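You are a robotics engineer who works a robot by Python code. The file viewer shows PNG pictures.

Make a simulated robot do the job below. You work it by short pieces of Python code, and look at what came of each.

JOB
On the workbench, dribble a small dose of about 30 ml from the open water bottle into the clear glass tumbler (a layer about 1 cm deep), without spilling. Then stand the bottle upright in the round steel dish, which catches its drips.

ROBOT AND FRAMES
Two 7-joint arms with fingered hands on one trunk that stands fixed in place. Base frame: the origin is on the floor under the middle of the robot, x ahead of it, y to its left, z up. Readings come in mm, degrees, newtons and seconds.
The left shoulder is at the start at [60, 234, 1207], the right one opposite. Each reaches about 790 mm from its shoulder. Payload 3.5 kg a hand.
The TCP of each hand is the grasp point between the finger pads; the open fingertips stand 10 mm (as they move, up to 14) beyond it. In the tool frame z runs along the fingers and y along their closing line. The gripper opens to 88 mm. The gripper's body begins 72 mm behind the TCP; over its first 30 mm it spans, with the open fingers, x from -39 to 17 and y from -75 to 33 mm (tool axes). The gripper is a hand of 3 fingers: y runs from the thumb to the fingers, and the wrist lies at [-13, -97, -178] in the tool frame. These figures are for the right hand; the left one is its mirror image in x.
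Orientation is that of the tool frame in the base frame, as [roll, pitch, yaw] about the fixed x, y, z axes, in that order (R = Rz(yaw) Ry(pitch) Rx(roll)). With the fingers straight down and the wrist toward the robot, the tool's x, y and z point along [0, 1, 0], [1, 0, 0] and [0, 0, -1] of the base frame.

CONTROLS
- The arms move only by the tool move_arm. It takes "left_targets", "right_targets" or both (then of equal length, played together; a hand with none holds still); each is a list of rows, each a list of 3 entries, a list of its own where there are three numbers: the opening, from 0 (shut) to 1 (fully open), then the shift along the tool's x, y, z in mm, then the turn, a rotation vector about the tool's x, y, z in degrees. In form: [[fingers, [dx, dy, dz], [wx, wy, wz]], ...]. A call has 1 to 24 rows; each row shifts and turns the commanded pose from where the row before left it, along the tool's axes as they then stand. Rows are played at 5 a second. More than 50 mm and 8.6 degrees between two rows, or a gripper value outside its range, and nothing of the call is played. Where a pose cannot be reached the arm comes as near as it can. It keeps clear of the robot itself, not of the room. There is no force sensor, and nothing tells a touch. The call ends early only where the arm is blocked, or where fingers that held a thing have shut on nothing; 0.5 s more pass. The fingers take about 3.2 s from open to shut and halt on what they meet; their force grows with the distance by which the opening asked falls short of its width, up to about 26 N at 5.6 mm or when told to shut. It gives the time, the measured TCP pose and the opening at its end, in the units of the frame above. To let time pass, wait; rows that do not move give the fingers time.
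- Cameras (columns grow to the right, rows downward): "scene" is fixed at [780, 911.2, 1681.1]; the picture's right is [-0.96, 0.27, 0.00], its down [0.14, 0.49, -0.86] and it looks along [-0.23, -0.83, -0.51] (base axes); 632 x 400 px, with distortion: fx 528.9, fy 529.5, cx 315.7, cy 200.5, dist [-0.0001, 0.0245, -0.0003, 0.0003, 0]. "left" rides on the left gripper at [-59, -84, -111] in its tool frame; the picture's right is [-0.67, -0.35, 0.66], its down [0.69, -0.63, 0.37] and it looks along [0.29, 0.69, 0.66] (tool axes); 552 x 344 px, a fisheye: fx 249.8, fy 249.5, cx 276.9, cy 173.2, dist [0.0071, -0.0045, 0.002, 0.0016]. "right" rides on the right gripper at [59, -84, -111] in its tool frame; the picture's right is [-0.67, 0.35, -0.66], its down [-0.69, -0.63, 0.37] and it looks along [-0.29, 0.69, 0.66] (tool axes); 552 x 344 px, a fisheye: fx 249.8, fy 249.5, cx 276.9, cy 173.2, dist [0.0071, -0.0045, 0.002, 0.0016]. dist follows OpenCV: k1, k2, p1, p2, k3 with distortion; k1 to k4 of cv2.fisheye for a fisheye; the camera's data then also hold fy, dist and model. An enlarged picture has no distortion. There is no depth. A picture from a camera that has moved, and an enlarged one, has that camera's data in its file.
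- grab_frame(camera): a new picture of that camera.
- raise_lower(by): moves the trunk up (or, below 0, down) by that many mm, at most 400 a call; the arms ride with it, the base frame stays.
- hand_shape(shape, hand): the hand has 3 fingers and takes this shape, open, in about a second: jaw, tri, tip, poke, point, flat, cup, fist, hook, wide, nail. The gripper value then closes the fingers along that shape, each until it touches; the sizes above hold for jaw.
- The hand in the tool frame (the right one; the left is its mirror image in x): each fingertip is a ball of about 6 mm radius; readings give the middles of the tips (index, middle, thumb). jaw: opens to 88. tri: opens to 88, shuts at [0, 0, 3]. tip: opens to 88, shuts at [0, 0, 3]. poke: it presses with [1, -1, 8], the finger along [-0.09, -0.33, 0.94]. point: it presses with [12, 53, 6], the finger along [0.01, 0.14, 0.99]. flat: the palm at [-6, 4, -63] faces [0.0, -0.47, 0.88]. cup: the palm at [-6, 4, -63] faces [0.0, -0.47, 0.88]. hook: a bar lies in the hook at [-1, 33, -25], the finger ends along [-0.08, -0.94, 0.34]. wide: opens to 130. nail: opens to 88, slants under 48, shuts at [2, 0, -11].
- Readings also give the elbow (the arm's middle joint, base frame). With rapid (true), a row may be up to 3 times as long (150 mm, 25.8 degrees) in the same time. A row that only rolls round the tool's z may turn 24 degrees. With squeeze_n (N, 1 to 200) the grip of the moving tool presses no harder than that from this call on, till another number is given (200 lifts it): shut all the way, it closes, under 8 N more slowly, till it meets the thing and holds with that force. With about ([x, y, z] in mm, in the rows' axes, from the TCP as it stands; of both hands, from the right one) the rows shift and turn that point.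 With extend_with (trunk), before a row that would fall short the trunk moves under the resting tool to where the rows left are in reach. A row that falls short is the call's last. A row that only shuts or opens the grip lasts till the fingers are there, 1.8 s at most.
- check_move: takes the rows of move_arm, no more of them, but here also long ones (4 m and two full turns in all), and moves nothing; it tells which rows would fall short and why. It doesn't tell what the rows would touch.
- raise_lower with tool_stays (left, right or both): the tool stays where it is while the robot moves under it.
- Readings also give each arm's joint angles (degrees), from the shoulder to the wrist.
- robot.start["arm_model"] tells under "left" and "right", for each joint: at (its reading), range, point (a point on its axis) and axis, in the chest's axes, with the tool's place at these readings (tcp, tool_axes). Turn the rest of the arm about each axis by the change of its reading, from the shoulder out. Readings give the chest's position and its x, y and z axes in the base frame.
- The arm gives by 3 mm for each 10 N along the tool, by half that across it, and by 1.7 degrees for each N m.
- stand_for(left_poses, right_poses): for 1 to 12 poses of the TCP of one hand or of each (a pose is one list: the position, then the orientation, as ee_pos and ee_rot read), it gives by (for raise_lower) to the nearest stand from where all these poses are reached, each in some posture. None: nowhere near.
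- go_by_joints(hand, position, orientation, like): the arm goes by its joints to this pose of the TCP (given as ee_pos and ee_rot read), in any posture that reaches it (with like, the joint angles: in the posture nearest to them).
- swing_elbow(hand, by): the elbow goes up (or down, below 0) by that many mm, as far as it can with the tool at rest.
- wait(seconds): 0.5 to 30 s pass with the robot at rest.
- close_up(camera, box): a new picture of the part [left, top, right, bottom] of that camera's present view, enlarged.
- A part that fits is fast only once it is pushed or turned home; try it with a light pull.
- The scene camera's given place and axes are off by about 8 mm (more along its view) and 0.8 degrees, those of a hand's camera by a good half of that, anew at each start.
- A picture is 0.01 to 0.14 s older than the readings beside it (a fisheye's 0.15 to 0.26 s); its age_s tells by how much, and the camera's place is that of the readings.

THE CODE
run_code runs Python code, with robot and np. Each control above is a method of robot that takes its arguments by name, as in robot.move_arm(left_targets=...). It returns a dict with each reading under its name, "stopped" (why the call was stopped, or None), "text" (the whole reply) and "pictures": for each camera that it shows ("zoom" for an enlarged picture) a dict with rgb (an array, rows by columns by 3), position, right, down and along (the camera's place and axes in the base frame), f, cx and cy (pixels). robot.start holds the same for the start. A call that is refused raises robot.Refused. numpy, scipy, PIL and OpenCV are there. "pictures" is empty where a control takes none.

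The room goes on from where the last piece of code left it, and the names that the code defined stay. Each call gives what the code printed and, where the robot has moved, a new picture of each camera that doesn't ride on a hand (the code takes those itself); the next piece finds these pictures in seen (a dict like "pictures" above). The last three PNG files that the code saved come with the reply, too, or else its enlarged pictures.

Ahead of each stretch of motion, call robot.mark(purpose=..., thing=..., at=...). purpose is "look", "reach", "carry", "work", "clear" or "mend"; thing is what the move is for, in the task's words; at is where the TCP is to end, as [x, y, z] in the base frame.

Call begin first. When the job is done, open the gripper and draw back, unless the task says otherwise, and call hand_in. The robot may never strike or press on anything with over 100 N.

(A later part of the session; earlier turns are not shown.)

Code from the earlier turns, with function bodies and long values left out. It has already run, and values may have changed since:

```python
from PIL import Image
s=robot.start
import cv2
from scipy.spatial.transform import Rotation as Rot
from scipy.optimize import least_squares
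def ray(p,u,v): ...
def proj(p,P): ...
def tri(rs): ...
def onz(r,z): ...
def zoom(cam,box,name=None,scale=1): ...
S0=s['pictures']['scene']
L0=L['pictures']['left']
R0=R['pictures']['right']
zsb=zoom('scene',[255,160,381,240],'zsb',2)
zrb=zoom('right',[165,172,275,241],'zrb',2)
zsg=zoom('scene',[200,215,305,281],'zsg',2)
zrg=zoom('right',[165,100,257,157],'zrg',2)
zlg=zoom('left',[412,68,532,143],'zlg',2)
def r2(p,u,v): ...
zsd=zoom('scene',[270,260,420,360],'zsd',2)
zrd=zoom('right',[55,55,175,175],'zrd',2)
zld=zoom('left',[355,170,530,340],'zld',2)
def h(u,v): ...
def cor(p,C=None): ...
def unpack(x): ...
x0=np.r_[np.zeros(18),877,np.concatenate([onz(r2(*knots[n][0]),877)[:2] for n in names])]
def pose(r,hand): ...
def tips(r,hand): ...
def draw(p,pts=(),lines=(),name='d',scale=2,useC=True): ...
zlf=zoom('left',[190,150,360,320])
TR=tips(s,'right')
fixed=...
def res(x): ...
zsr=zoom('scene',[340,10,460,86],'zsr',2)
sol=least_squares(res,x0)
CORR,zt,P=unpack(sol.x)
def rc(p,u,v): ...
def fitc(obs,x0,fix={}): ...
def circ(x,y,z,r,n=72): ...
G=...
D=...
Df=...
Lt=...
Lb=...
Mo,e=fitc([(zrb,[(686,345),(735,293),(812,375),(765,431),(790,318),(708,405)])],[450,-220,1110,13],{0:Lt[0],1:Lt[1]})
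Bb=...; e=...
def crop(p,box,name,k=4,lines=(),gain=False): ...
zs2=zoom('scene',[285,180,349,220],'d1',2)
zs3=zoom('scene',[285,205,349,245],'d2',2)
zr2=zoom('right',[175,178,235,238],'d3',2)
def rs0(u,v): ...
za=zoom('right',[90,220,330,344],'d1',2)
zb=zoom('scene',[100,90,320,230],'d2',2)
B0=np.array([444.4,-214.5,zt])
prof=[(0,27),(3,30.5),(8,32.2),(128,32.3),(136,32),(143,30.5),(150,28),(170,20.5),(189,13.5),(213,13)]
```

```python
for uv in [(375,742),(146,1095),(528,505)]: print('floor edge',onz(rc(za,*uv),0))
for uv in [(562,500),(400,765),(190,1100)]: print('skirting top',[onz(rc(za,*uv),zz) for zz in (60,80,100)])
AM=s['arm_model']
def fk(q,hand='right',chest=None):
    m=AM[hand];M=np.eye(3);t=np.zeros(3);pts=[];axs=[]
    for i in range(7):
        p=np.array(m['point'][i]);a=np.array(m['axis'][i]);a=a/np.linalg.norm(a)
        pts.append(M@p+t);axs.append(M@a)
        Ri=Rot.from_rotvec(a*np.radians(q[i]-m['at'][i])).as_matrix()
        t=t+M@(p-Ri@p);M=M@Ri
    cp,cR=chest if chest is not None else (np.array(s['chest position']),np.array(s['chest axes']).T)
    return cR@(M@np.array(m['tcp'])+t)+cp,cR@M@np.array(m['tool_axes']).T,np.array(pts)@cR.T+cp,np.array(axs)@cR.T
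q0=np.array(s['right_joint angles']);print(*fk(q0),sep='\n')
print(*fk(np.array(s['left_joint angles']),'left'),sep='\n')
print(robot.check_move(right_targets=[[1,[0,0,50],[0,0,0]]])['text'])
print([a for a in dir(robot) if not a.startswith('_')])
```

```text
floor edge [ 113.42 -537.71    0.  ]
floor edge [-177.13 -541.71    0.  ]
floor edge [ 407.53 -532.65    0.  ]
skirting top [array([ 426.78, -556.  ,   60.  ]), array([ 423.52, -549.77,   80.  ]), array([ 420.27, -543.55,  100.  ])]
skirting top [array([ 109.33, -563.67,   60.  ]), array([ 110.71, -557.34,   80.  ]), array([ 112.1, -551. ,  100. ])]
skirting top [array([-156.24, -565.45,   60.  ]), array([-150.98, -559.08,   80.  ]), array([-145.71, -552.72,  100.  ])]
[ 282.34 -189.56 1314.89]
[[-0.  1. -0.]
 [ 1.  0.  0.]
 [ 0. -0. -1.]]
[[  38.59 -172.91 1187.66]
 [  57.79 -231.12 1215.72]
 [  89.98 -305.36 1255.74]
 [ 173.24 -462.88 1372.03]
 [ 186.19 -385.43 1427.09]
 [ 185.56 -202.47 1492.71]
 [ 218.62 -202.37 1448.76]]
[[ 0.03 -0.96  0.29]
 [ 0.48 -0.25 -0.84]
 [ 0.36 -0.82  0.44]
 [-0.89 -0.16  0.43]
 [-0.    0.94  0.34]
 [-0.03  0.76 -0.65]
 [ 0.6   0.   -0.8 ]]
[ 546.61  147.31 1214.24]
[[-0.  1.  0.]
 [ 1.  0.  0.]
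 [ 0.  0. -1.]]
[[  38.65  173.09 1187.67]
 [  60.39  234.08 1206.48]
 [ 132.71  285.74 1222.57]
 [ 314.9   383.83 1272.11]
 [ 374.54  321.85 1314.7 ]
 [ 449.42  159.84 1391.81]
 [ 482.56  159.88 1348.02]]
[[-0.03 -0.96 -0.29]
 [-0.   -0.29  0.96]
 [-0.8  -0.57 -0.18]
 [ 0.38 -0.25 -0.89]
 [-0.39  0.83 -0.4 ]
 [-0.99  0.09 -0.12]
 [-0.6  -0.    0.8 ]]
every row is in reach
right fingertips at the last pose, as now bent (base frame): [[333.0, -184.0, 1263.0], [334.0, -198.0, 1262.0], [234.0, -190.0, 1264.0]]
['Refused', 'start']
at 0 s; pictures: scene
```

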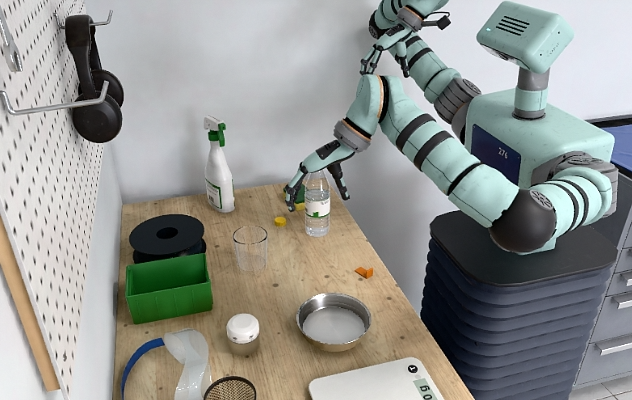

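```python
ph,pr=np.array(prof).T
def vol(theta,wall=1.0,head=0,rl=11.0,H=213):
    hs=np.arange(2.25,H,0.5);r=np.minimum(np.interp(hs,ph,pr)-wall,np.where(hs>190,rl,99))
    t=np.radians(theta)
    # liquid where h*cos - d*sin <= H*cos - rl*sin + head
    d0=((hs-H)*np.cos(t)+rl*np.sin(t)-head)/np.sin(t)
    c=np.clip(d0/r,-1,1);A=r*r*(np.arccos(c)-c*np.sqrt(1-c*c))
    return A.sum()*.5/1000
hs=np.arange(2.25,112,.5);V0=(np.pi*(np.interp(hs,ph,pr)-1)**2).sum()*.5/1000;print('V0',V0)
print([(t,round(vol(t))) for t in (1,50,60,65,70,72,74,75,76,77,78,79,80,82)])
print('bin front corners',tri([rc(zrg,335,118),rs0(213,309)]),onz(rc(zlg,70,670),zt),onz(rc(zrg,335,118),zt))
print('plate',[ (z,onz(rs0(430,222),z),onz(rs0(468,283),z)) for z in (850,900,950,1000)])
T,e=fitc([(zlf,[(892,245),(995,142),(940,318)]),(zrd,[(890,330),(1032,375),(960,411)])],[698,138,940,30]);print('timer',T,e)
```

```text
V0 336.03197491477397
[(1, 506), (50, 501), (60, 496), (65, 486), (70, 466), (72, 455), (74, 440), (75, 431), (76, 421), (77, 408), (78, 394), (79, 377), (80, 358), (82, 316)]
bin front corners (array([749.13,  17.77, 902.51]), [np.float64(0.8714907141028073), np.float64(0.8714907141028033)]) [751.23 -80.04 899.44] [753.4   18.33 899.44]
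plate [(850, array([  91.82, -241.14,  850.  ]), array([131.5 ,  39.46, 850.  ])), (900, array([ 133.52, -171.13,  900.  ]), array([170.8 ,  92.53, 900.  ])), (950, array([ 175.21, -101.13,  950.  ]), array([210.1 , 145.61, 950.  ])), (1000, array([ 216.9 ,  -31.12, 1000.  ]), array([ 249.4 ,  198.68, 1000.  ]))]
timer [712.72 142.15 930.03  33.53] 2.294645541826128
at 0 s; pictures: none, as the robot has not moved
```

```python
from scipy.spatial.transform import Slerp
Z=np.array([0,0,1.])
def hd(a): return np.array([np.cos(np.radians(a)),np.sin(np.radians(a)),0])
PITCH=8
def Rside(psi,p=PITCH):
    f=hd(psi);c,s_=np.cos(np.radians(p)),np.sin(np.radians(p))
    z=f*c-Z*s_;x=-(Z*c+f*s_);return np.stack([x,np.cross(z,x),z],1)
def rows_for(cur,path,grip):
    t,M=cur;rows=[]
    for i,(t2,M2) in enumerate(path):
        g=grip[i] if hasattr(grip,'__len__') else grip
        rows.append([float(g),[float(a) for a in M.T@(t2-t)],[float(a) for a in Rot.from_matrix(M.T@M2).as_rotvec(degrees=True)]]);t,M=t2,M2
    return rows
def rowmax(rows): return max(np.linalg.norm(r[1]) for r in rows),max(np.linalg.norm(r[2]) for r in rows)
def slerp(A,B,u): return A@Rot.from_rotvec(u*Rot.from_matrix(A.T@B).as_rotvec()).as_matrix()
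def bez(P,u):
    P=[np.array(p,float) for p in P]
    while len(P)>1: P=[a*(1-u)+b*u for a,b in zip(P,P[1:])]
    return P[0]
def ease(u,a=.25):
    u=np.clip(u,0,1);v=1/(1-a)
    return v*u*u/(2*a) if u<a else (1-v*(1-u)**2/(2*a) if u>1-a else v*(u-a/2))
def ss(u): u=np.clip(u,0,1);return u*u*(3-2*u)
def iksim(q,path,hand='left',chest=None,show=1):
    q=np.array(q,float);rg=np.array(AM[hand]['range'])
    for k,(t,M) in enumerate(path):
        for _ in range(60):
            tt,MM,pts,ax=fk(q,hand,chest)
            e=np.r_[(t-tt)/300,Rot.from_matrix(M@MM.T).as_rotvec()]
            J=np.stack([np.r_[np.cross(a,tt-p)/300,a] for p,a in zip(pts,ax)],1)
            q=np.clip(q+np.degrees(J.T@np.linalg.solve(J@J.T+1e-4*np.eye(6),e*.25)),rg[:,0],rg[:,1])
        if k%show==0 or k==len(path)-1: print(k,t.round(0),q.round(0),'elb',pts[3].round(0),'wr',pts[5].round(0),round(np.linalg.norm(e),3))
    return q
PSI=-58;GH=82;DEPTH=4
Rg=Rside(PSI);tg=B0+Z*GH+hd(PSI)*DEPTH
tpre=tg-Rg[:,2]*75
cur=pose(s,'left')
print(np.degrees(Rot.from_matrix(cur[1].T@Rg).magnitude()))
N=22
path1=[(bez([cur[0],cur[0]+[-90,-60,-40],tpre-Rg[:,2]*90+Z*15,tpre],ease(i/N)),slerp(cur[1],Rg,ease(i/(N-1),.2))) for i in range(1,N+1)]
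path2=[(tpre+(tg-tpre)*ease(i/6,.4),Rg) for i in range(1,7)]
print(rowmax(rows_for(cur,path1,1)))
q=iksim(s['left_joint angles'],path1+path2,show=2)
BETA=33;HP=-73
def pourpose(theta,lip,hp=HP):
    R=Rside(hp+90-BETA);d=hd(hp)
    lip_t=R.T@(Z*(213-GH)-hd(hp+90-BETA)*DEPTH+d*13)
    M=Rot.from_rotvec(np.cross(Z,d)*np.radians(theta)).as_matrix()@R
    return lip-M@lip_t,M
lip=np.array([G[0],G[1],1008])-hd(HP)*10
pp=pourpose(82,lip);print(pp)
up=(pp[0]+[-20,-30,60],Rside(HP+90-BETA))
path3=[(bez([tg,tg+Z*80,up[0]],i/10),slerp(Rg,up[1],i/10)) for i in range(1,11)]
path4=[(bez([up[0],pp[0]],i/10),slerp(up[1],pp[1],i/10)) for i in range(1,11)]
Rd=Rside(-40);td=np.array([Df[0],Df[1],912+GH])+hd(-40)*DEPTH
path5=path4[::-1][1:]+[up]+[(bez([up[0],td+Z*60,td],i/10),slerp(up[1],Rd,i/10)) for i in range(1,11)]+[(td-Rd[:,2]*80,Rd)]
q=iksim(q,path3+path4+path5,show=2)
full=path1[2::3]+[path2[-1]]+path3[1::4]+path4[1::2]+path5[4::4]
print(len(full));print(robot.check_move(left_targets=rows_for(cur,full,1))['text'])
```

```text
87.00982870600026
(np.float64(29.701661293702845), np.float64(5.179156470595264))
0 [ 549.  146. 1212.] [  95.   55.  -51.   95.  109. -116.   96.] elb [ 316.  383. 1270.] wr [ 452.  160. 1389.] 0.0
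2 [ 537.  137. 1206.] [  93.   57.  -50.  101.  107. -113.  101.] elb [ 311.  394. 1263.] wr [ 435.  162. 1380.] 0.0
4 [ 513.  116. 1190.] [  88.   60.  -48.  111.  102. -107.  111.] elb [ 303.  410. 1248.] wr [ 402.  162. 1354.] 0.0
6 [ 481.   83. 1163.] [  83.   59.  -48.  123.   93. -102.  127.] elb [ 302.  416. 1226.] wr [ 360.  148. 1312.] 0.0
8 [ 452.   43. 1131.] [  78.   55.  -51.  132.   80. -102.  145.] elb [ 311.  404. 1195.] wr [ 320.  125. 1262.] 0.0
10 [ 427.    2. 1098.] [  73.   46.  -57.  138.   64. -108.  162.] elb [ 323.  374. 1148.] wr [ 285.   96. 1207.] 0.0
12 [ 408.  -41. 1064.] [  64.   34.  -63.  137.   46. -113.  172.] elb [ 320.  332. 1079.] wr [ 256.   61. 1151.] 0.0
14 [ 397.  -82. 1034.] [  53.   23.  -67.  131.   22. -109.  172.] elb [ 286.  292. 1006.] wr [ 236.   24. 1096.] 0.0
16 [ 396. -119. 1010.] [ 43.  14. -69. 121.  -0. -98. 172.] elb [242. 258. 957.] wr [ 226.  -14. 1046.] 0.0
18 [ 401. -143.  997.] [ 35.   7. -67. 112. -16. -86. 172.] elb [205. 232. 930.] wr [ 226.  -42. 1015.] 0.001
20 [ 406. -154.  992.] [ 33.   4. -66. 108. -22. -81. 172.] elb [191. 218. 923.] wr [ 230.  -54. 1005.] 0.0
22 [ 409. -159.  991.] [ 33.   3. -66. 107. -23. -80. 172.] elb [191. 214. 924.] wr [ 233.  -59. 1003.] 0.0
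24 [ 427. -186.  987.] [ 35.  -2. -64.  98. -25. -76. 172.] elb [195. 186. 930.] wr [251. -87. 999.] 0.0
26 [ 444. -214.  982.] [ 37.  -7. -61.  89. -28. -72. 172.] elb [197. 158. 938.] wr [ 268. -115.  994.] 0.0
27 [ 447. -218.  981.] [ 37.  -8. -61.  88. -29. -71. 172.] elb [196. 154. 939.] wr [ 270. -118.  994.] 0.0
(array([ 600.61,   25.47, 1000.48]), array([[-0.4 ,  0.49,  0.78],
       [ 0.91,  0.27,  0.3 ],
       [-0.06,  0.83, -0.55]]))
0 [ 448. -216.  997.] [ 36. -11. -59.  88. -30. -76. 172.] elb [189. 139. 940.] wr [ 265. -129. 1009.] 0.0
2 [ 459. -199. 1022.] [ 35. -16. -56.  88. -32. -84. 171.] elb [180. 119. 944.] wr [ 265. -140. 1034.] 0.0
4 [ 480. -165. 1041.] [ 35. -17. -51.  89. -34. -89. 171.] elb [178. 112. 947.] wr [ 280. -135. 1053.] 0.0
6 [ 512. -113. 1054.] [ 36. -16. -45.  90. -35. -93. 170.] elb [186. 118. 948.] wr [ 310. -113. 1066.] 0.0
8 [ 555.  -45. 1060.] [ 38. -13. -37.  91. -35. -94. 170.] elb [202. 136. 950.] wr [ 355.  -75. 1072.] 0.0
10 [ 583.   -2. 1054.] [ 40.  -9. -34.  90. -33. -95. 164.] elb [218. 155. 953.] wr [ 386.  -47. 1069.] 0.0
12 [ 587.    4. 1042.] [ 42.  -6. -36.  88. -31. -98. 153.] elb [229. 168. 956.] wr [ 391.  -46. 1060.] 0.0
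14 [ 591.   10. 1030.] [  44.   -3.  -39.   86.  -29. -100.  142.] elb [240. 179. 961.] wr [ 396.  -45. 1050.] 0.0
16 [ 595.   16. 1018.] [  46.   -0.  -42.   84.  -27. -102.  130.] elb [250. 189. 968.] wr [ 402.  -44. 1038.] 0.0
18 [ 599.   22. 1006.] [  48.    2.  -46.   82.  -25. -104.  120.] elb [261. 198. 975.] wr [ 408.  -44. 1025.] 0.0
20 [ 599.   22. 1006.] [  48.    2.  -46.   82.  -25. -104.  120.] elb [261. 198. 975.] wr [ 408.  -44. 1025.] 0.0
22 [ 595.   16. 1018.] [  46.   -0.  -42.   84.  -27. -102.  130.] elb [250. 189. 968.] wr [ 402.  -44. 1038.] 0.0
24 [ 591.   10. 1030.] [  44.   -3.  -39.   86.  -29. -100.  142.] elb [240. 179. 961.] wr [ 396.  -45. 1050.] 0.0
26 [ 587.    4. 1042.] [ 42.  -6. -36.  88. -31. -98. 153.] elb [229. 168. 956.] wr [ 391.  -46. 1060.] 0.0
28 [ 583.   -2. 1054.] [ 40.  -9. -34.  90. -33. -95. 164.] elb [218. 155. 953.] wr [ 386.  -47. 1069.] 0.0
30 [ 570.   25. 1059.] [ 35.  -5. -33. 100. -30. -91. 165.] elb [203. 180. 935.] wr [ 370.  -10. 1071.] 0.0
32 [ 551.   76. 1052.] [ 28.   5. -32. 113. -23. -87. 159.] elb [181. 237. 917.] wr [ 350.   57. 1064.] 0.0
34 [ 537.  113. 1041.] [ 23.  14. -30. 120. -17. -80. 157.] elb [159. 290. 912.] wr [ 335.  111. 1053.] 0.0
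36 [ 528.  139. 1025.] [ 19.  23. -29. 123. -13. -73. 156.] elb [140. 336. 917.] wr [ 326.  154. 1037.] 0.0
38 [ 523.  151. 1005.] [ 16.  29. -28. 123. -12. -63. 157.] elb [125. 370. 927.] wr [ 323.  183. 1018.] 0.0
40 [ 462.  204. 1005.] [  2.  41. -23. 134. -11. -57. 160.] elb [ 55. 430. 952.] wr [ 264.  244. 1017.] 0.0
21
left hand would fall short: row 9, 10, 11 (row 9: the arm would meet the robot's body; short by 16.0 mm and 5.0 degrees; another posture of the arm reaches the last pose; with extend_with the robot looks for a place from which the rows are in reach)
left fingertips at the last pose, as now bent (base frame): [[494.0, 240.0, 1011.0], [494.0, 242.0, 997.0], [429.0, 166.0, 1006.0]]
at 0 s; pictures: scene
```

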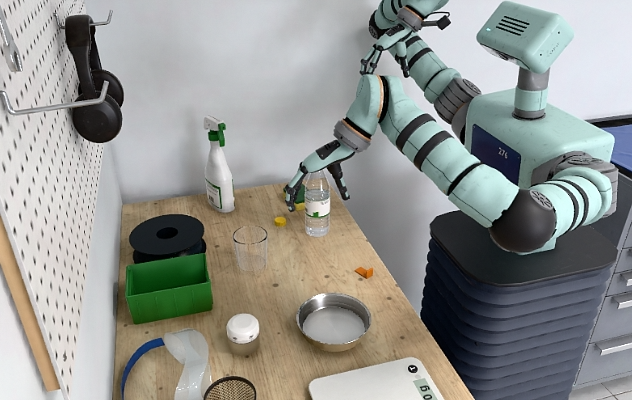

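```python
def ik_elb(t,M,ez,q,hand='left',chest=None):
    def f(q):
        tt,MM,pts,ax=fk(q,hand,chest)
        return np.r_[t-tt,300*Rot.from_matrix(M@MM.T).as_rotvec(),.3*(pts[3][2]-ez)]
    so=least_squares(f,q);return so.x,so.cost
for psi in (-58,-75,-90,-105):
  for p in (0,8,20):
    R_=Rside(psi,p);t_=B0+Z*GH+hd(psi)*DEPTH
    qq=np.array([37,-8,-61,88,-29,-71,172.]);out=[]
    for ez in (950,1000,1050,1100):
        qq,c=ik_elb(t_,R_,ez,qq);out.append(str(qq[4:].round(0))+str(fk(qq,'left')[2][3].round(0))+('!' if c>1 else ''))
    print(psi,p,*out)
```

```text
-58 0 [-34. -73. 190.][219. 164. 950.] [-15. -89. 209.][ 277.  167. 1000.] [  1. -99. 224.][ 309.  155. 1050.] [  16. -106.  239.][ 325.  131. 1100.]
-58 8 [-24. -76. 178.][217. 161. 950.] [ -7. -90. 197.][ 277.  169. 1000.] [  7. -98. 213.][ 311.  160. 1050.] [  19. -104.  227.][ 329.  142. 1100.]
-58 20 [-12. -82. 160.][208. 144. 950.] [  5. -94. 182.][ 275.  162. 1000.] [  17. -100.  198.][ 311.  160. 1050.] [  28. -103.  211.][ 331.  149. 1100.]
-75 0 [-33. -48. 179.][232. 205. 950.] [-25. -62. 200.][ 286.  213. 1000.] [-17. -72. 216.][ 320.  204. 1050.] [ -7. -81. 231.][ 340.  182. 1100.]
-75 8 [-19. -52. 162.][231. 202. 950.] [-13. -63. 184.][ 287.  215. 1000.] [ -7. -70. 201.][ 321.  210. 1050.] [ -1. -77. 216.][ 341.  193. 1100.]
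-75 20 [ -1. -63. 142.][227. 186. 950.] [  4. -69. 165.][ 286.  207. 1000.] [  9. -73. 181.][ 321.  209. 1050.] [ 13. -76. 195.][ 342.  199. 1100.]
-90 0 [-25. -22. 158.][234. 223. 950.] [-36. -34. 194.][ 288.  239. 1000.] [-34. -46. 214.][ 322.  234. 1050.] [-28. -56. 230.][ 344.  215. 1100.]
-90 8 [ -0. -30. 133.][234. 220. 950.] [-14. -36. 169.][ 288.  240. 1000.] [-19. -43. 192.][ 322.  240. 1050.] [-18. -51. 211.][ 345.  226. 1100.]
-90 20 [ 17. -47. 114.][231. 203. 950.] [ 11. -47. 142.][ 288.  232. 1000.] [  7. -48. 163.][ 322.  238. 1050.] [  4. -50. 181.][ 345.  232. 1100.]
-105 0 [ 81. -15.  46.][233. 215. 950.] [107.   6.  30.][ 288.  243. 1000.] [99. 21. 45.][ 322.  244. 1050.] [101.  35.  50.][ 345.  229. 1100.]
-105 8 [ 61. -26.  66.][233. 211. 950.] [ 25. -12. 115.][ 288.  245. 1000.] [-34. -14. 190.][ 322.  250. 1050.] [-48. -25. 223.][ 345.  240. 1100.]
-105 20 [ 52. -45.  73.][229. 193. 950.] [ 42. -31.  99.][ 288.  237. 1000.] [ 24. -24. 128.][ 322.  250. 1050.] [  0. -22. 165.][ 345.  247. 1100.]
at 0 s; pictures: none, as the robot has not moved
```

```python
PITCH=18;PSI=-80;GH=80;DEPTH=4;BETA=33;HP=-78
def Rside(psi,p=None):
    p=PITCH if p is None else p
    f=hd(psi);c,s_=np.cos(np.radians(p)),np.sin(np.radians(p))
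    z=f*c-Z*s_;x=-(Z*c+f*s_);return np.stack([x,np.cross(z,x),z],1)
def Rtilt(psi,theta):
    d=hd(psi-90+BETA);return Rot.from_rotvec(np.cross(Z,d)*np.radians(theta)).as_matrix()@Rside(psi)
Rg=Rside(PSI);tg=B0+Z*GH+hd(PSI)*DEPTH;tpre=tg-Rg[:,2]*75
PSIP=HP+90-BETA
lip_t=Rg.T@(B0+Z*213+hd(PSI-90+BETA)*13-tg)
def pourpose(theta,lip):
    M=Rtilt(PSIP,theta);return lip-M@lip_t,M
N=18
path1=[(bez([cur[0],cur[0]+[-60,-60,-60],tpre-Rg[:,2]*100+Z*10,tpre],ease(i/N)),slerp(cur[1],Rg,ease(i/(N-1),.2))) for i in range(1,N+1)]
path2=[(tpre+(tg-tpre)*ease(i/6,.4),Rg) for i in range(1,7)]
print(rowmax(rows_for(cur,path1,1)))
q=iksim(s['left_joint angles'],path1+path2,show=3)
def lipat(th): return np.array([G[0],G[1],max(1010,1010+(80-th)*3.3)])-hd(HP)*10
p60=pourpose(60,lipat(60));print(p60[0],pourpose(82,lipat(82))[0])
N=24
path3=[(bez([tg,tg+Z*75,[470,0,1045],p60[0]],ease(i/N)),Rtilt(PSI+(PSIP-PSI)*ss((i-3)/(N-5)),60*ease((i-9)/(N-9)))) for i in range(1,N+1)]
print(rowmax(rows_for((tg,Rg),path3,1)))
path4=[pourpose(t,lipat(t)) for t in (70,78,86)]
Rd=Rside(-45);td=np.array([Df[0],Df[1],912+GH])+hd(-45)*DEPTH
path5=[(bez([p60[0],p60[0]+Z*40,td+Z*70,td+Z*50],i/10),Rtilt(PSIP+(-45-PSIP)*i/10,60*(1-i/10))) for i in range(0,11)]+[(td,Rd),(td-Rd[:,2]*90,Rd)]
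q=iksim(q,path3+path4+path5,show=3)
full=path1[2::3]+[path2[-1]]+path3[2::3]+path4[1:]+path5[0:11:3]+path5[-2:]
print(len(full));print(robot.check_move(left_targets=rows_for(cur,full,1))['text'])
```

```text
(np.float64(31.855752418099474), np.float64(5.338731338999501))
0 [ 549.  145. 1211.] [  95.   55.  -51.   95.  109. -116.   96.] elb [ 316.  383. 1269.] wr [ 452.  160. 1389.] 0.0
3 [ 526.  119. 1187.] [  88.   58.  -47.  105.  104. -106.  103.] elb [ 309.  403. 1243.] wr [ 425.  166. 1356.] 0.0
6 [ 486.   59. 1136.] [ 77.  55. -45. 120.  89. -95. 120.] elb [ 308.  408. 1190.] wr [ 379.  147. 1285.] 0.0
9 [ 453.  -13. 1083.] [ 64.  44. -48. 128.  63. -88. 135.] elb [ 310.  379. 1109.] wr [ 339.  108. 1200.] 0.0
12 [ 433.  -86. 1035.] [ 52.  29. -55. 124.  33. -78. 142.] elb [ 285.  328. 1018.] wr [ 313.   58. 1112.] 0.0
15 [ 431. -139. 1007.] [ 45.  19. -58. 115.  10. -64. 147.] elb [257. 286. 973.] wr [ 306.   14. 1052.] 0.0
18 [ 433. -152. 1001.] [ 45.  17. -59. 112.   8. -62. 148.] elb [256. 274. 970.] wr [ 308.    1. 1044.] 0.0
21 [ 442. -202.  985.] [ 47.   8. -61. 100.   2. -59. 149.] elb [259. 227. 970.] wr [ 317.  -49. 1028.] 0.0
23 [ 445. -218.  979.] [ 48.   6. -61.  95.   1. -57. 150.] elb [259. 211. 972.] wr [ 320.  -65. 1022.] 0.0
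[ 614.82   17.87 1018.87] [ 612.2    30.21 1002.21]
(np.float64(21.75733814935193), np.float64(7.043251689949926))
0 [ 445. -218.  980.] [ 48.   6. -61.  96.   1. -57. 150.] elb [259. 211. 972.] wr [ 320.  -65. 1023.] 0.0
3 [ 446. -215.  995.] [ 49.   6. -60.  98.   3. -60. 149.] elb [263. 212. 975.] wr [ 319.  -63. 1038.] 0.0
6 [ 450. -191. 1018.] [ 46.   5. -57. 104.   4. -71. 150.] elb [253. 213. 967.] wr [ 307.  -53. 1061.] 0.0
9 [ 462. -144. 1033.] [ 41.   4. -53. 110.   1. -84. 152.] elb [233. 214. 950.] wr [ 295.  -38. 1076.] 0.0
12 [ 484.  -88. 1038.] [ 39.   3. -51. 111.  -4. -98. 150.] elb [226. 211. 945.] wr [ 295.  -32. 1083.] 0.0
15 [ 520.  -34. 1035.] [  42.    3.  -48.  106.   -8. -109.  145.] elb [236. 208. 953.] wr [ 322.  -36. 1079.] 0.0
18 [ 569.    4. 1027.] [  48.    4.  -47.   93.  -10. -114.  140.] elb [262. 204. 976.] wr [ 376.  -43. 1067.] 0.0
21 [ 607.   17. 1020.] [  55.    4.  -48.   80.   -9. -114.  135.] elb [ 285.  196. 1002.] wr [ 419.  -53. 1055.] 0.0
24 [ 613.   26. 1008.] [  57.    6.  -53.   77.   -8. -114.  128.] elb [ 292.  202. 1009.] wr [ 427.  -50. 1035.] 0.0
27 [ 615.   18. 1019.] [  56.    4.  -49.   78.   -9. -113.  133.] elb [ 290.  195. 1008.] wr [ 428.  -53. 1052.] 0.0
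30 [ 595.   47. 1045.] [  49.   13.  -43.   99.   -4. -107.  136.] elb [275. 250. 986.] wr [ 399.   11. 1086.] 0.0
33 [ 555.  105. 1054.] [ 37.  24. -35. 120.   4. -98. 139.] elb [229. 325. 961.] wr [ 357.  108. 1099.] 0.0
36 [ 525.  149. 1047.] [ 25.  35. -26. 129.  14. -81. 143.] elb [173. 389. 957.] wr [ 331.  190. 1091.] 0.0
39 [ 462.  213. 1020.] [  5.  48. -17. 138.  13. -63. 147.] elb [ 73. 458. 980.] wr [ 271.  267. 1063.] 0.0
23
every row is in reach
left fingertips at the last pose, as now bent (base frame): [[497.0, 246.0, 1025.0], [495.0, 249.0, 1011.0], [425.0, 178.0, 1021.0]]
at 0 s; pictures: scene
```

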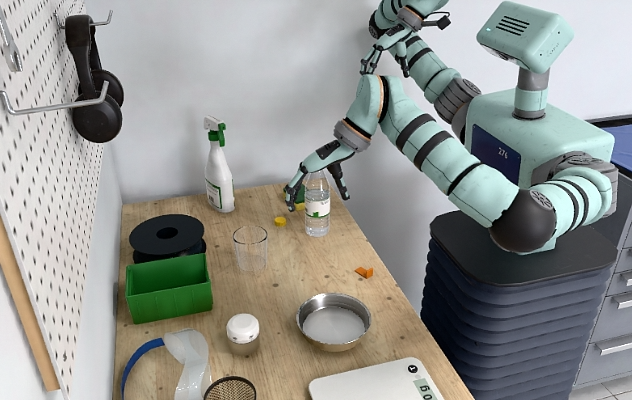

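```python
CMD=cur
def go(path,grip,**kw):
    global CMD,last
    rows=rows_for(CMD,path,grip)
    last=robot.move_arm(left_targets=rows,**kw);CMD=path[-1]
    t,M=pose(last,'left')
    print('t',last['time_s'],'stopped',last['stopped'],'pos',t,'err',t-CMD[0],'roterr',Rot.from_matrix(M@CMD[1].T).as_rotvec(degrees=True),'open',last['left_opening'])
    print(' q',last['left_joint angles'],'elbow',last['left_elbow'],'tips',last['left_fingertips'],'R',last['right_ee_pos'],last['right_elbow'],'chest',last['chest position'])
    return last
_zoom=zoom
def zoom(cam,box,name=None,scale=2):
    p=_zoom(cam,box,name,scale);p['cam']=cam;return p
def frame(cam):
    p=robot.grab_frame(camera=cam)['pictures'][cam];p['cam']=cam;return p
robot.mark(purpose='reach',thing='water bottle',at=[float(a) for a in tg])
go(path1,1)
L1=frame('left')
draw(L1,lines=[circ(*Lt),circ(*Lb),circ(*Mo),circ(*Bb),circ(*G)],name='d1')
z1=zoom('scene',[240,150,400,250]);draw(z1,[tips(last,'left')],lines=[circ(*Mo)],name='d2')
```

```text
t 4.7 stopped None pos [ 430.8 -147.4 1003.2] err [-1.91  0.79  0.58] roterr [-0.02  0.09  0.11] open 87.5
 q [44.5, 17.9, -59.1, 113.5, 8.4, -63.2, 147.8] elbow [256.5, 276.5, 969.9] tips [[-4.8, 48.7, 2.2], [9.5, 50.4, 2.9], [0.2, -50.8, 1.3]] R [286.3, -190.3, 1313.5] [174.2, -463.7, 1375.3] chest [0.8, -0.6, 1190.3]
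at 5 s; pictures: scene, d1.png, d2.png
```

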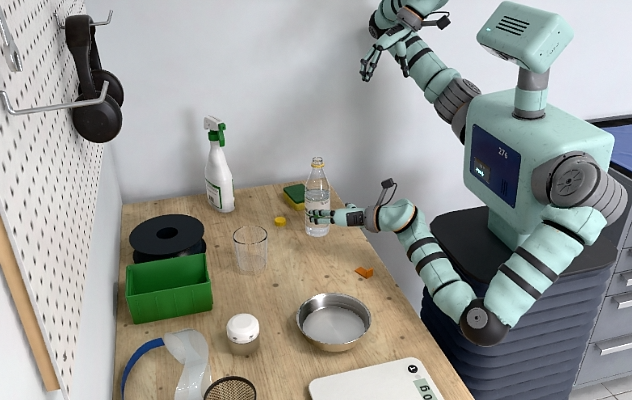

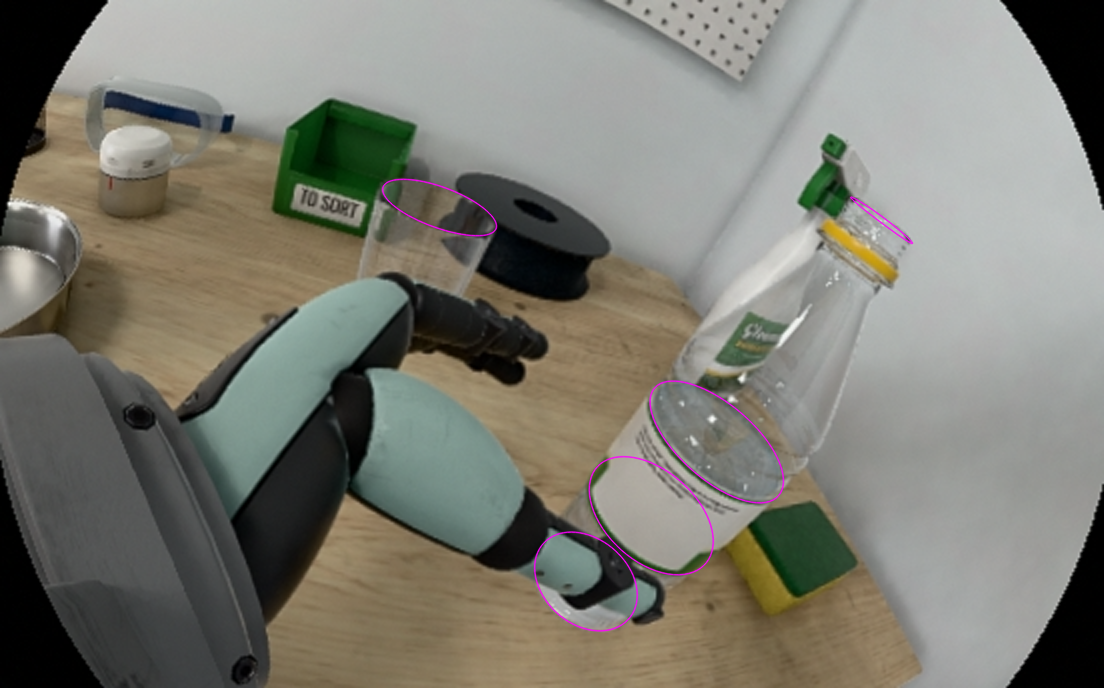

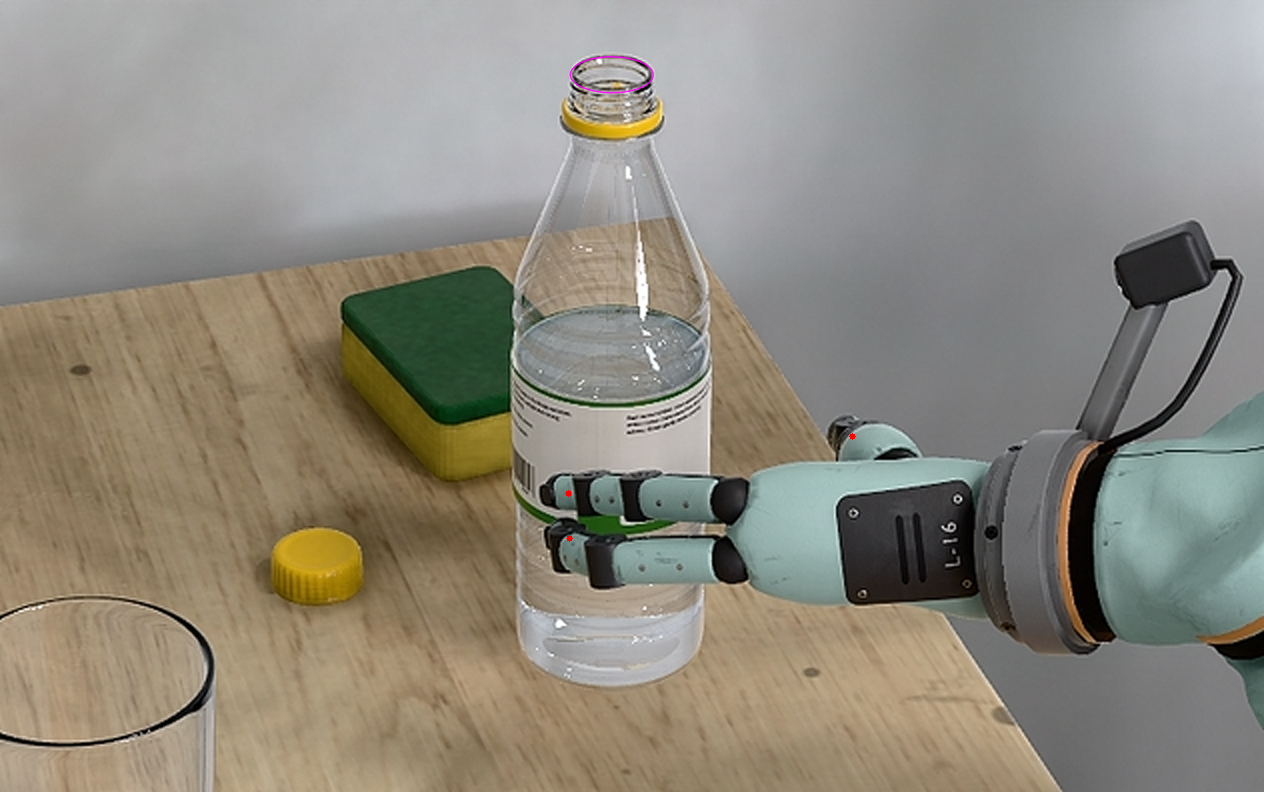

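```python
zneck=zoom('left',[360,80,480,200],'d3')
OFF=np.array([1.5,-.5,-.4])
path2=[(tpre+(tg+OFF-tpre)*ease(i/6,.4),Rg) for i in range(1,7)]
go(path2+[path2[-1]],[1,1,1,1,1,.92,0],squeeze_n=25)
L2=frame('left')
draw(L2,lines=[circ(*Lt),circ(*Lb),circ(*Mo),circ(*Bb),circ(*G)],name='d1')
z1=zoom('scene',[240,150,400,250]);draw(z1,[tips(last,'left')],lines=[circ(*Mo),circ(*Bb)],name='d2')
```

```text
t 8.2 stopped None pos [ 445.7 -219.6  980.9] err [-0.89 -0.66  1.86] roterr [-0.02  0.09  0.11] open 58.5
 q [48.2, 6.0, -61.5, 96.4, 1.2, -57.8, 149.9] elbow [261.6, 211.8, 971.3] tips [[-6.3, 28.9, 3.1], [10.3, 32.1, 2.8], [-0.4, -34.7, 3.9]] R [286.2, -190.6, 1313.4] [173.4, -463.8, 1373.3] chest [2.0, -1.2, 1191.5]
at 8 s; pictures: scene, d3.png, d1.png, d2.png
```

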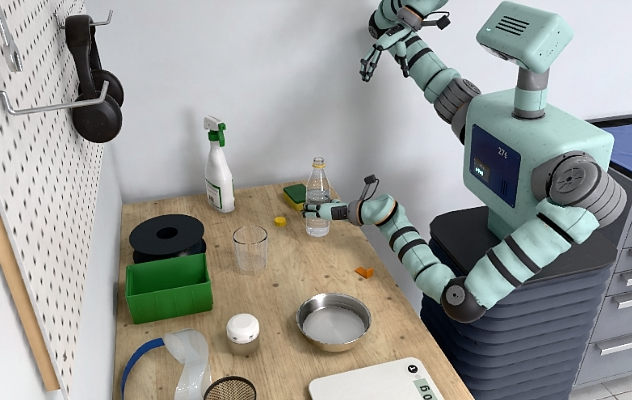

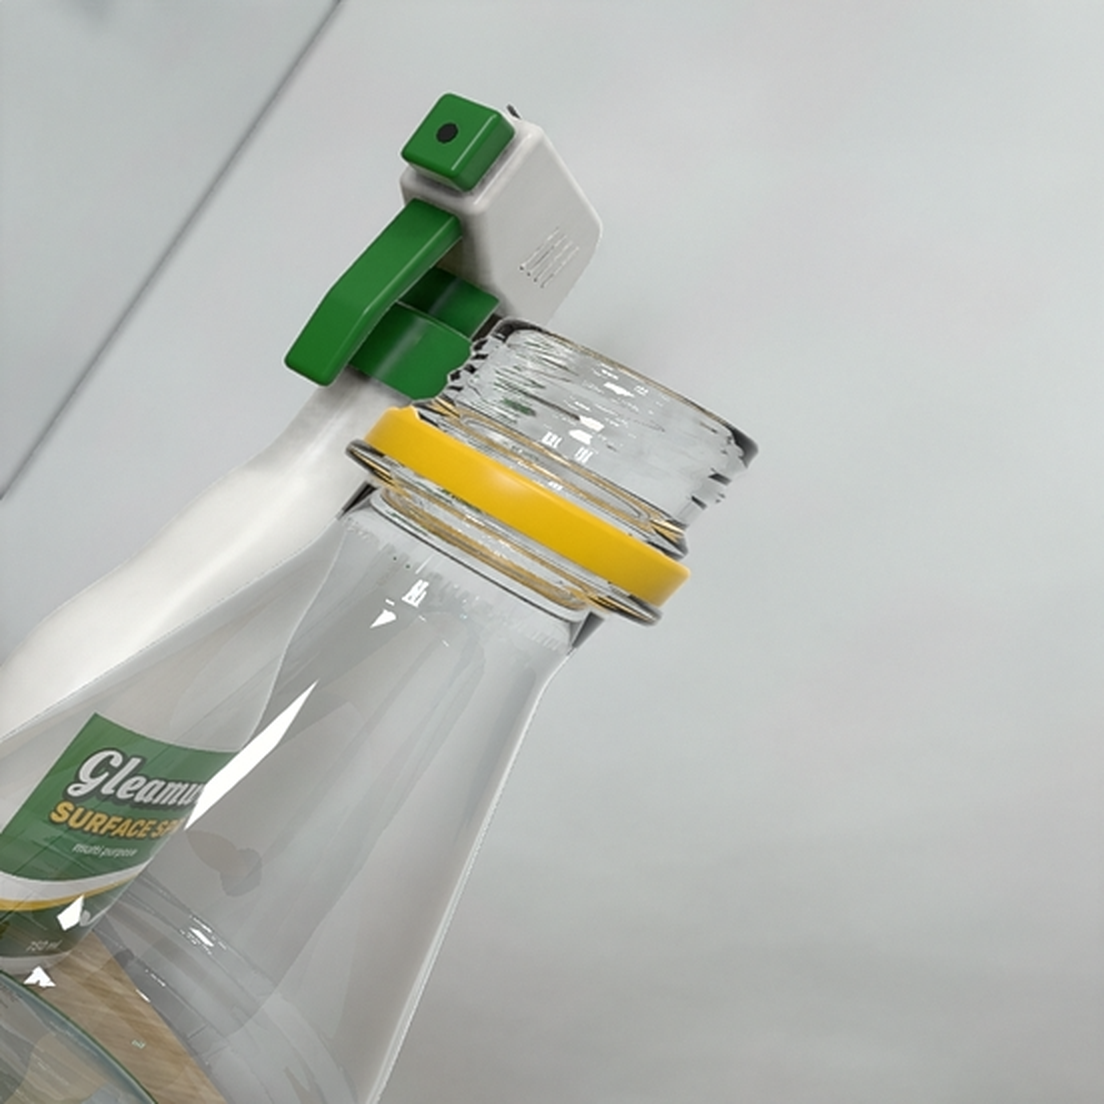

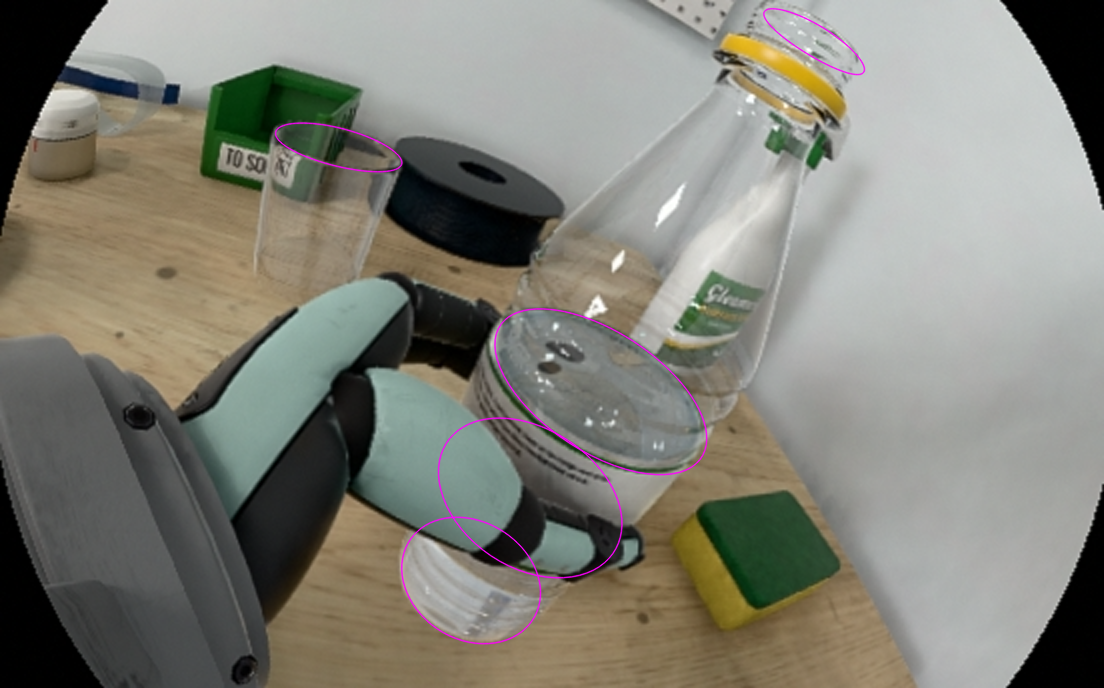

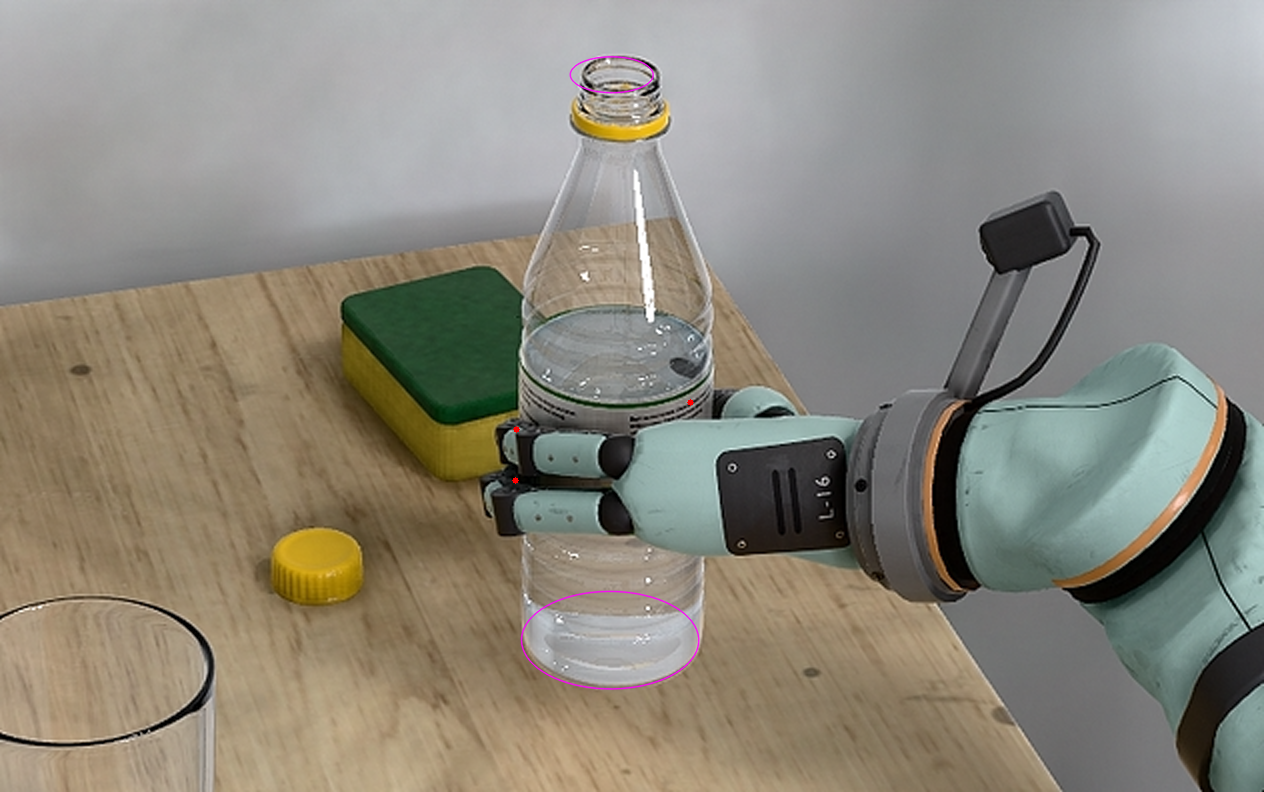

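```python
zr3=zoom('right',[165,172,255,250],'d1')
zs4=zoom('scene',[275,175,371,235],'d2')
zl4=zoom('left',[200,120,380,300],'d3')
print(robot.grab_frame(camera='left')['text'])
```

```text
taken
at 8 s; pictures: d1.png, d2.png, d3.png
```

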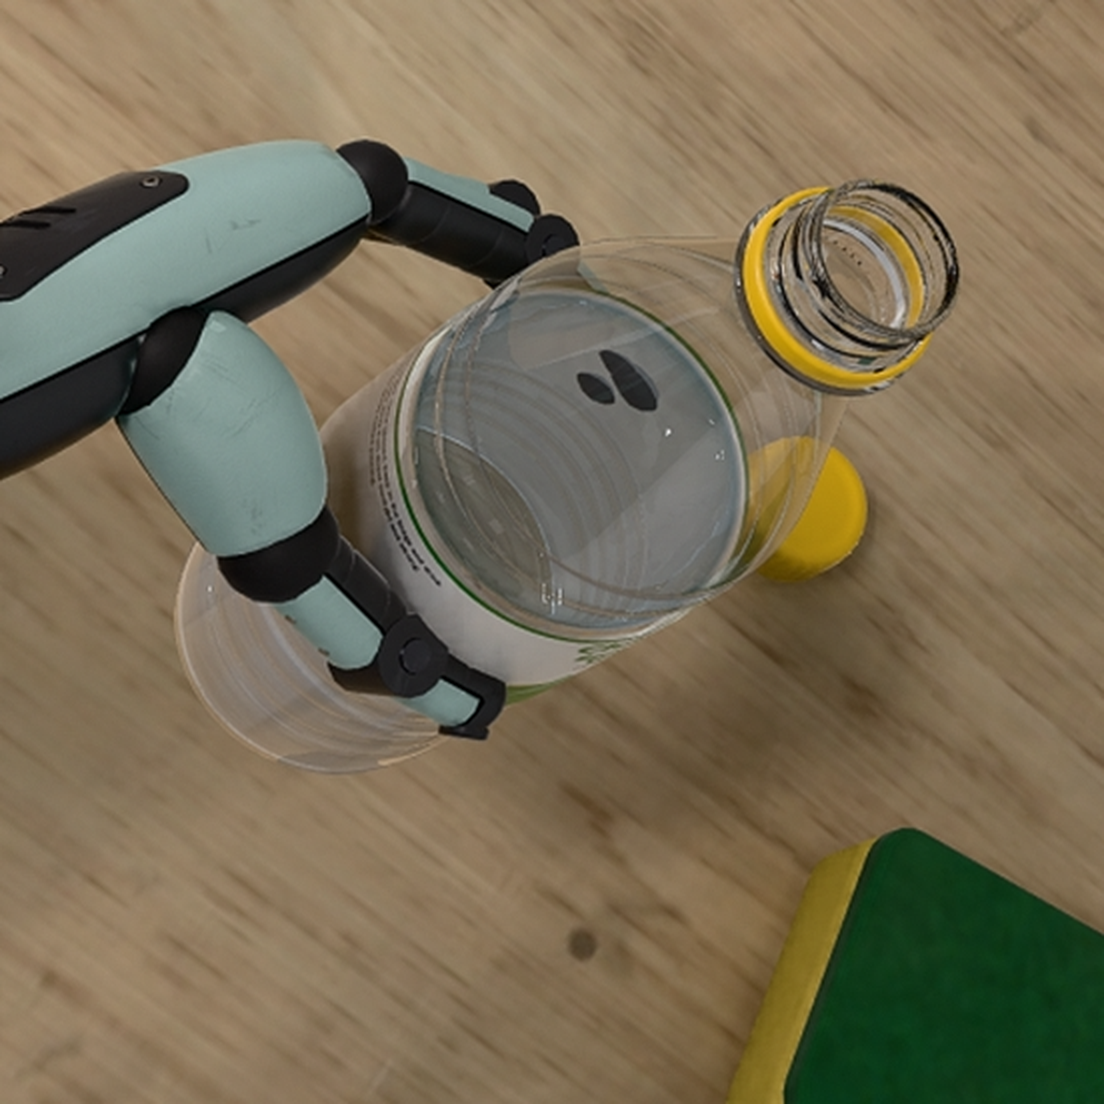

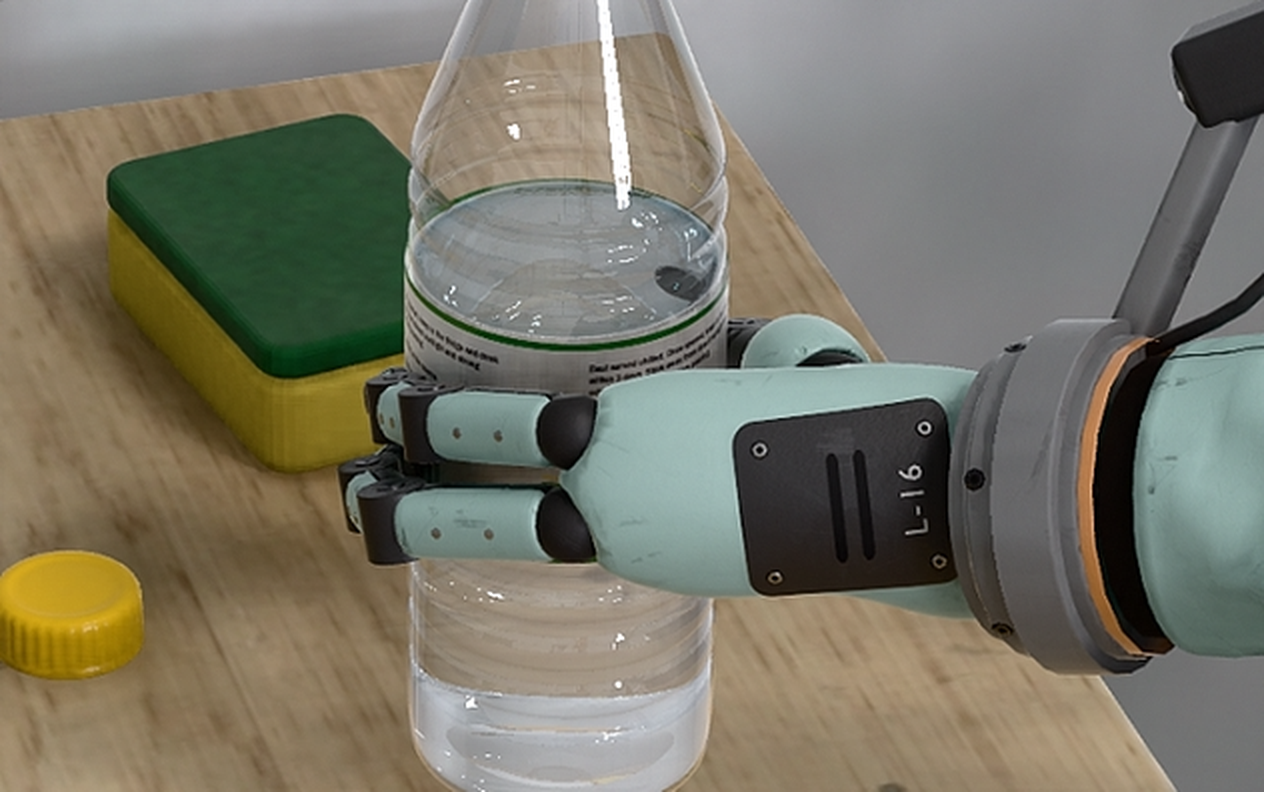

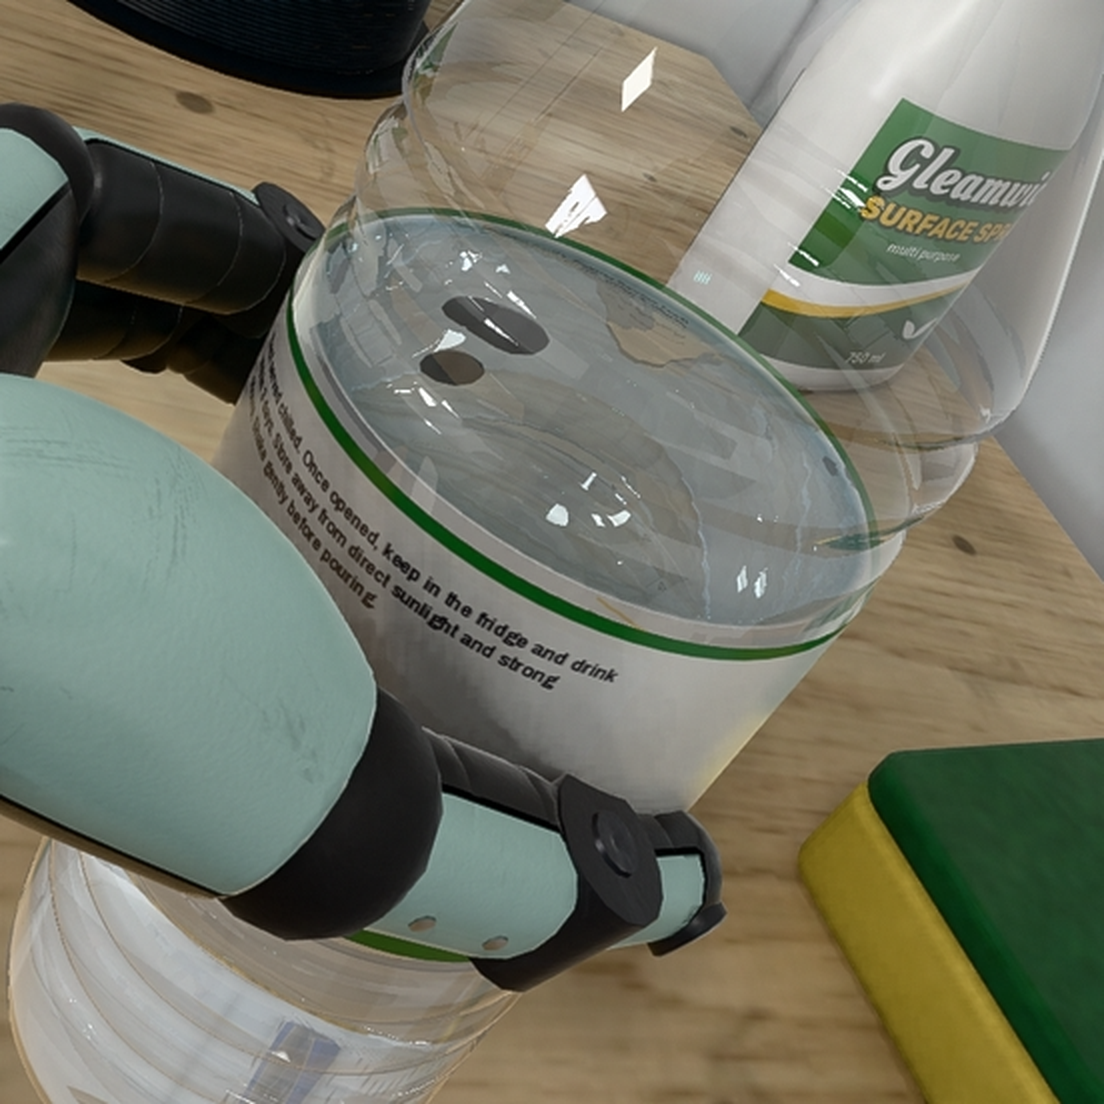

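```python
grasp_meas=pose(last,'left')
N=24;t0=CMD[0]
path3=[(bez([t0,t0+Z*75,[470,0,1048],p60[0]+Z*3],ease(i/N)),Rtilt(PSI+(PSIP-PSI)*ss((i-3)/(N-5)),60*ease((i-9)/(N-9)))) for i in range(1,N+1)]
print(robot.check_move(left_targets=rows_for(CMD,path3,0))['text'])
robot.mark(purpose='carry',thing='water bottle',at=[float(a) for a in path3[-1][0]])
go(path3,0)
def held(C,r=None):
    t,M=pose(r or last,'left');return (circ(*C)-grasp_meas[0])@grasp_meas[1]@M.T+t
L3=frame('left')
draw(L3,lines=[held(Lt),held(Lb),held(Mo),held(Bb),circ(*G)],name='d1')
z1=zoom('scene',[190,185,390,310]);draw(z1,lines=[held(Mo),held(Bb)],name='d2')
z2=zoom('right',[130,50,260,170]);draw(z2,lines=[held(Mo),held(Bb)],name='d3')
```

```text
every row is in reach
left fingertips at the last pose, as now bent (base frame): [[631.0, 29.0, 1045.0], [625.0, 44.0, 1042.0], [601.0, 1.0, 996.0]]
t 13.4 stopped None pos [ 612.8   19.5 1023.4] err [-2.02  1.63  1.53] roterr [ 0.23 -0.1   0.23] open 56.4
 q [55.8, 4.3, -48.3, 79.8, -9.0, -113.9, 132.3] elbow [288.2, 197.5, 1003.6] tips [[-3.7, 28.0, 2.7], [9.2, 30.7, 2.8], [-1.8, -35.7, 2.9]] R [286.4, -190.4, 1313.4] [172.2, -465.0, 1374.5] chest [1.7, -0.9, 1190.2]
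at 13 s; pictures: scene, d1.png, d2.png, d3.png
```

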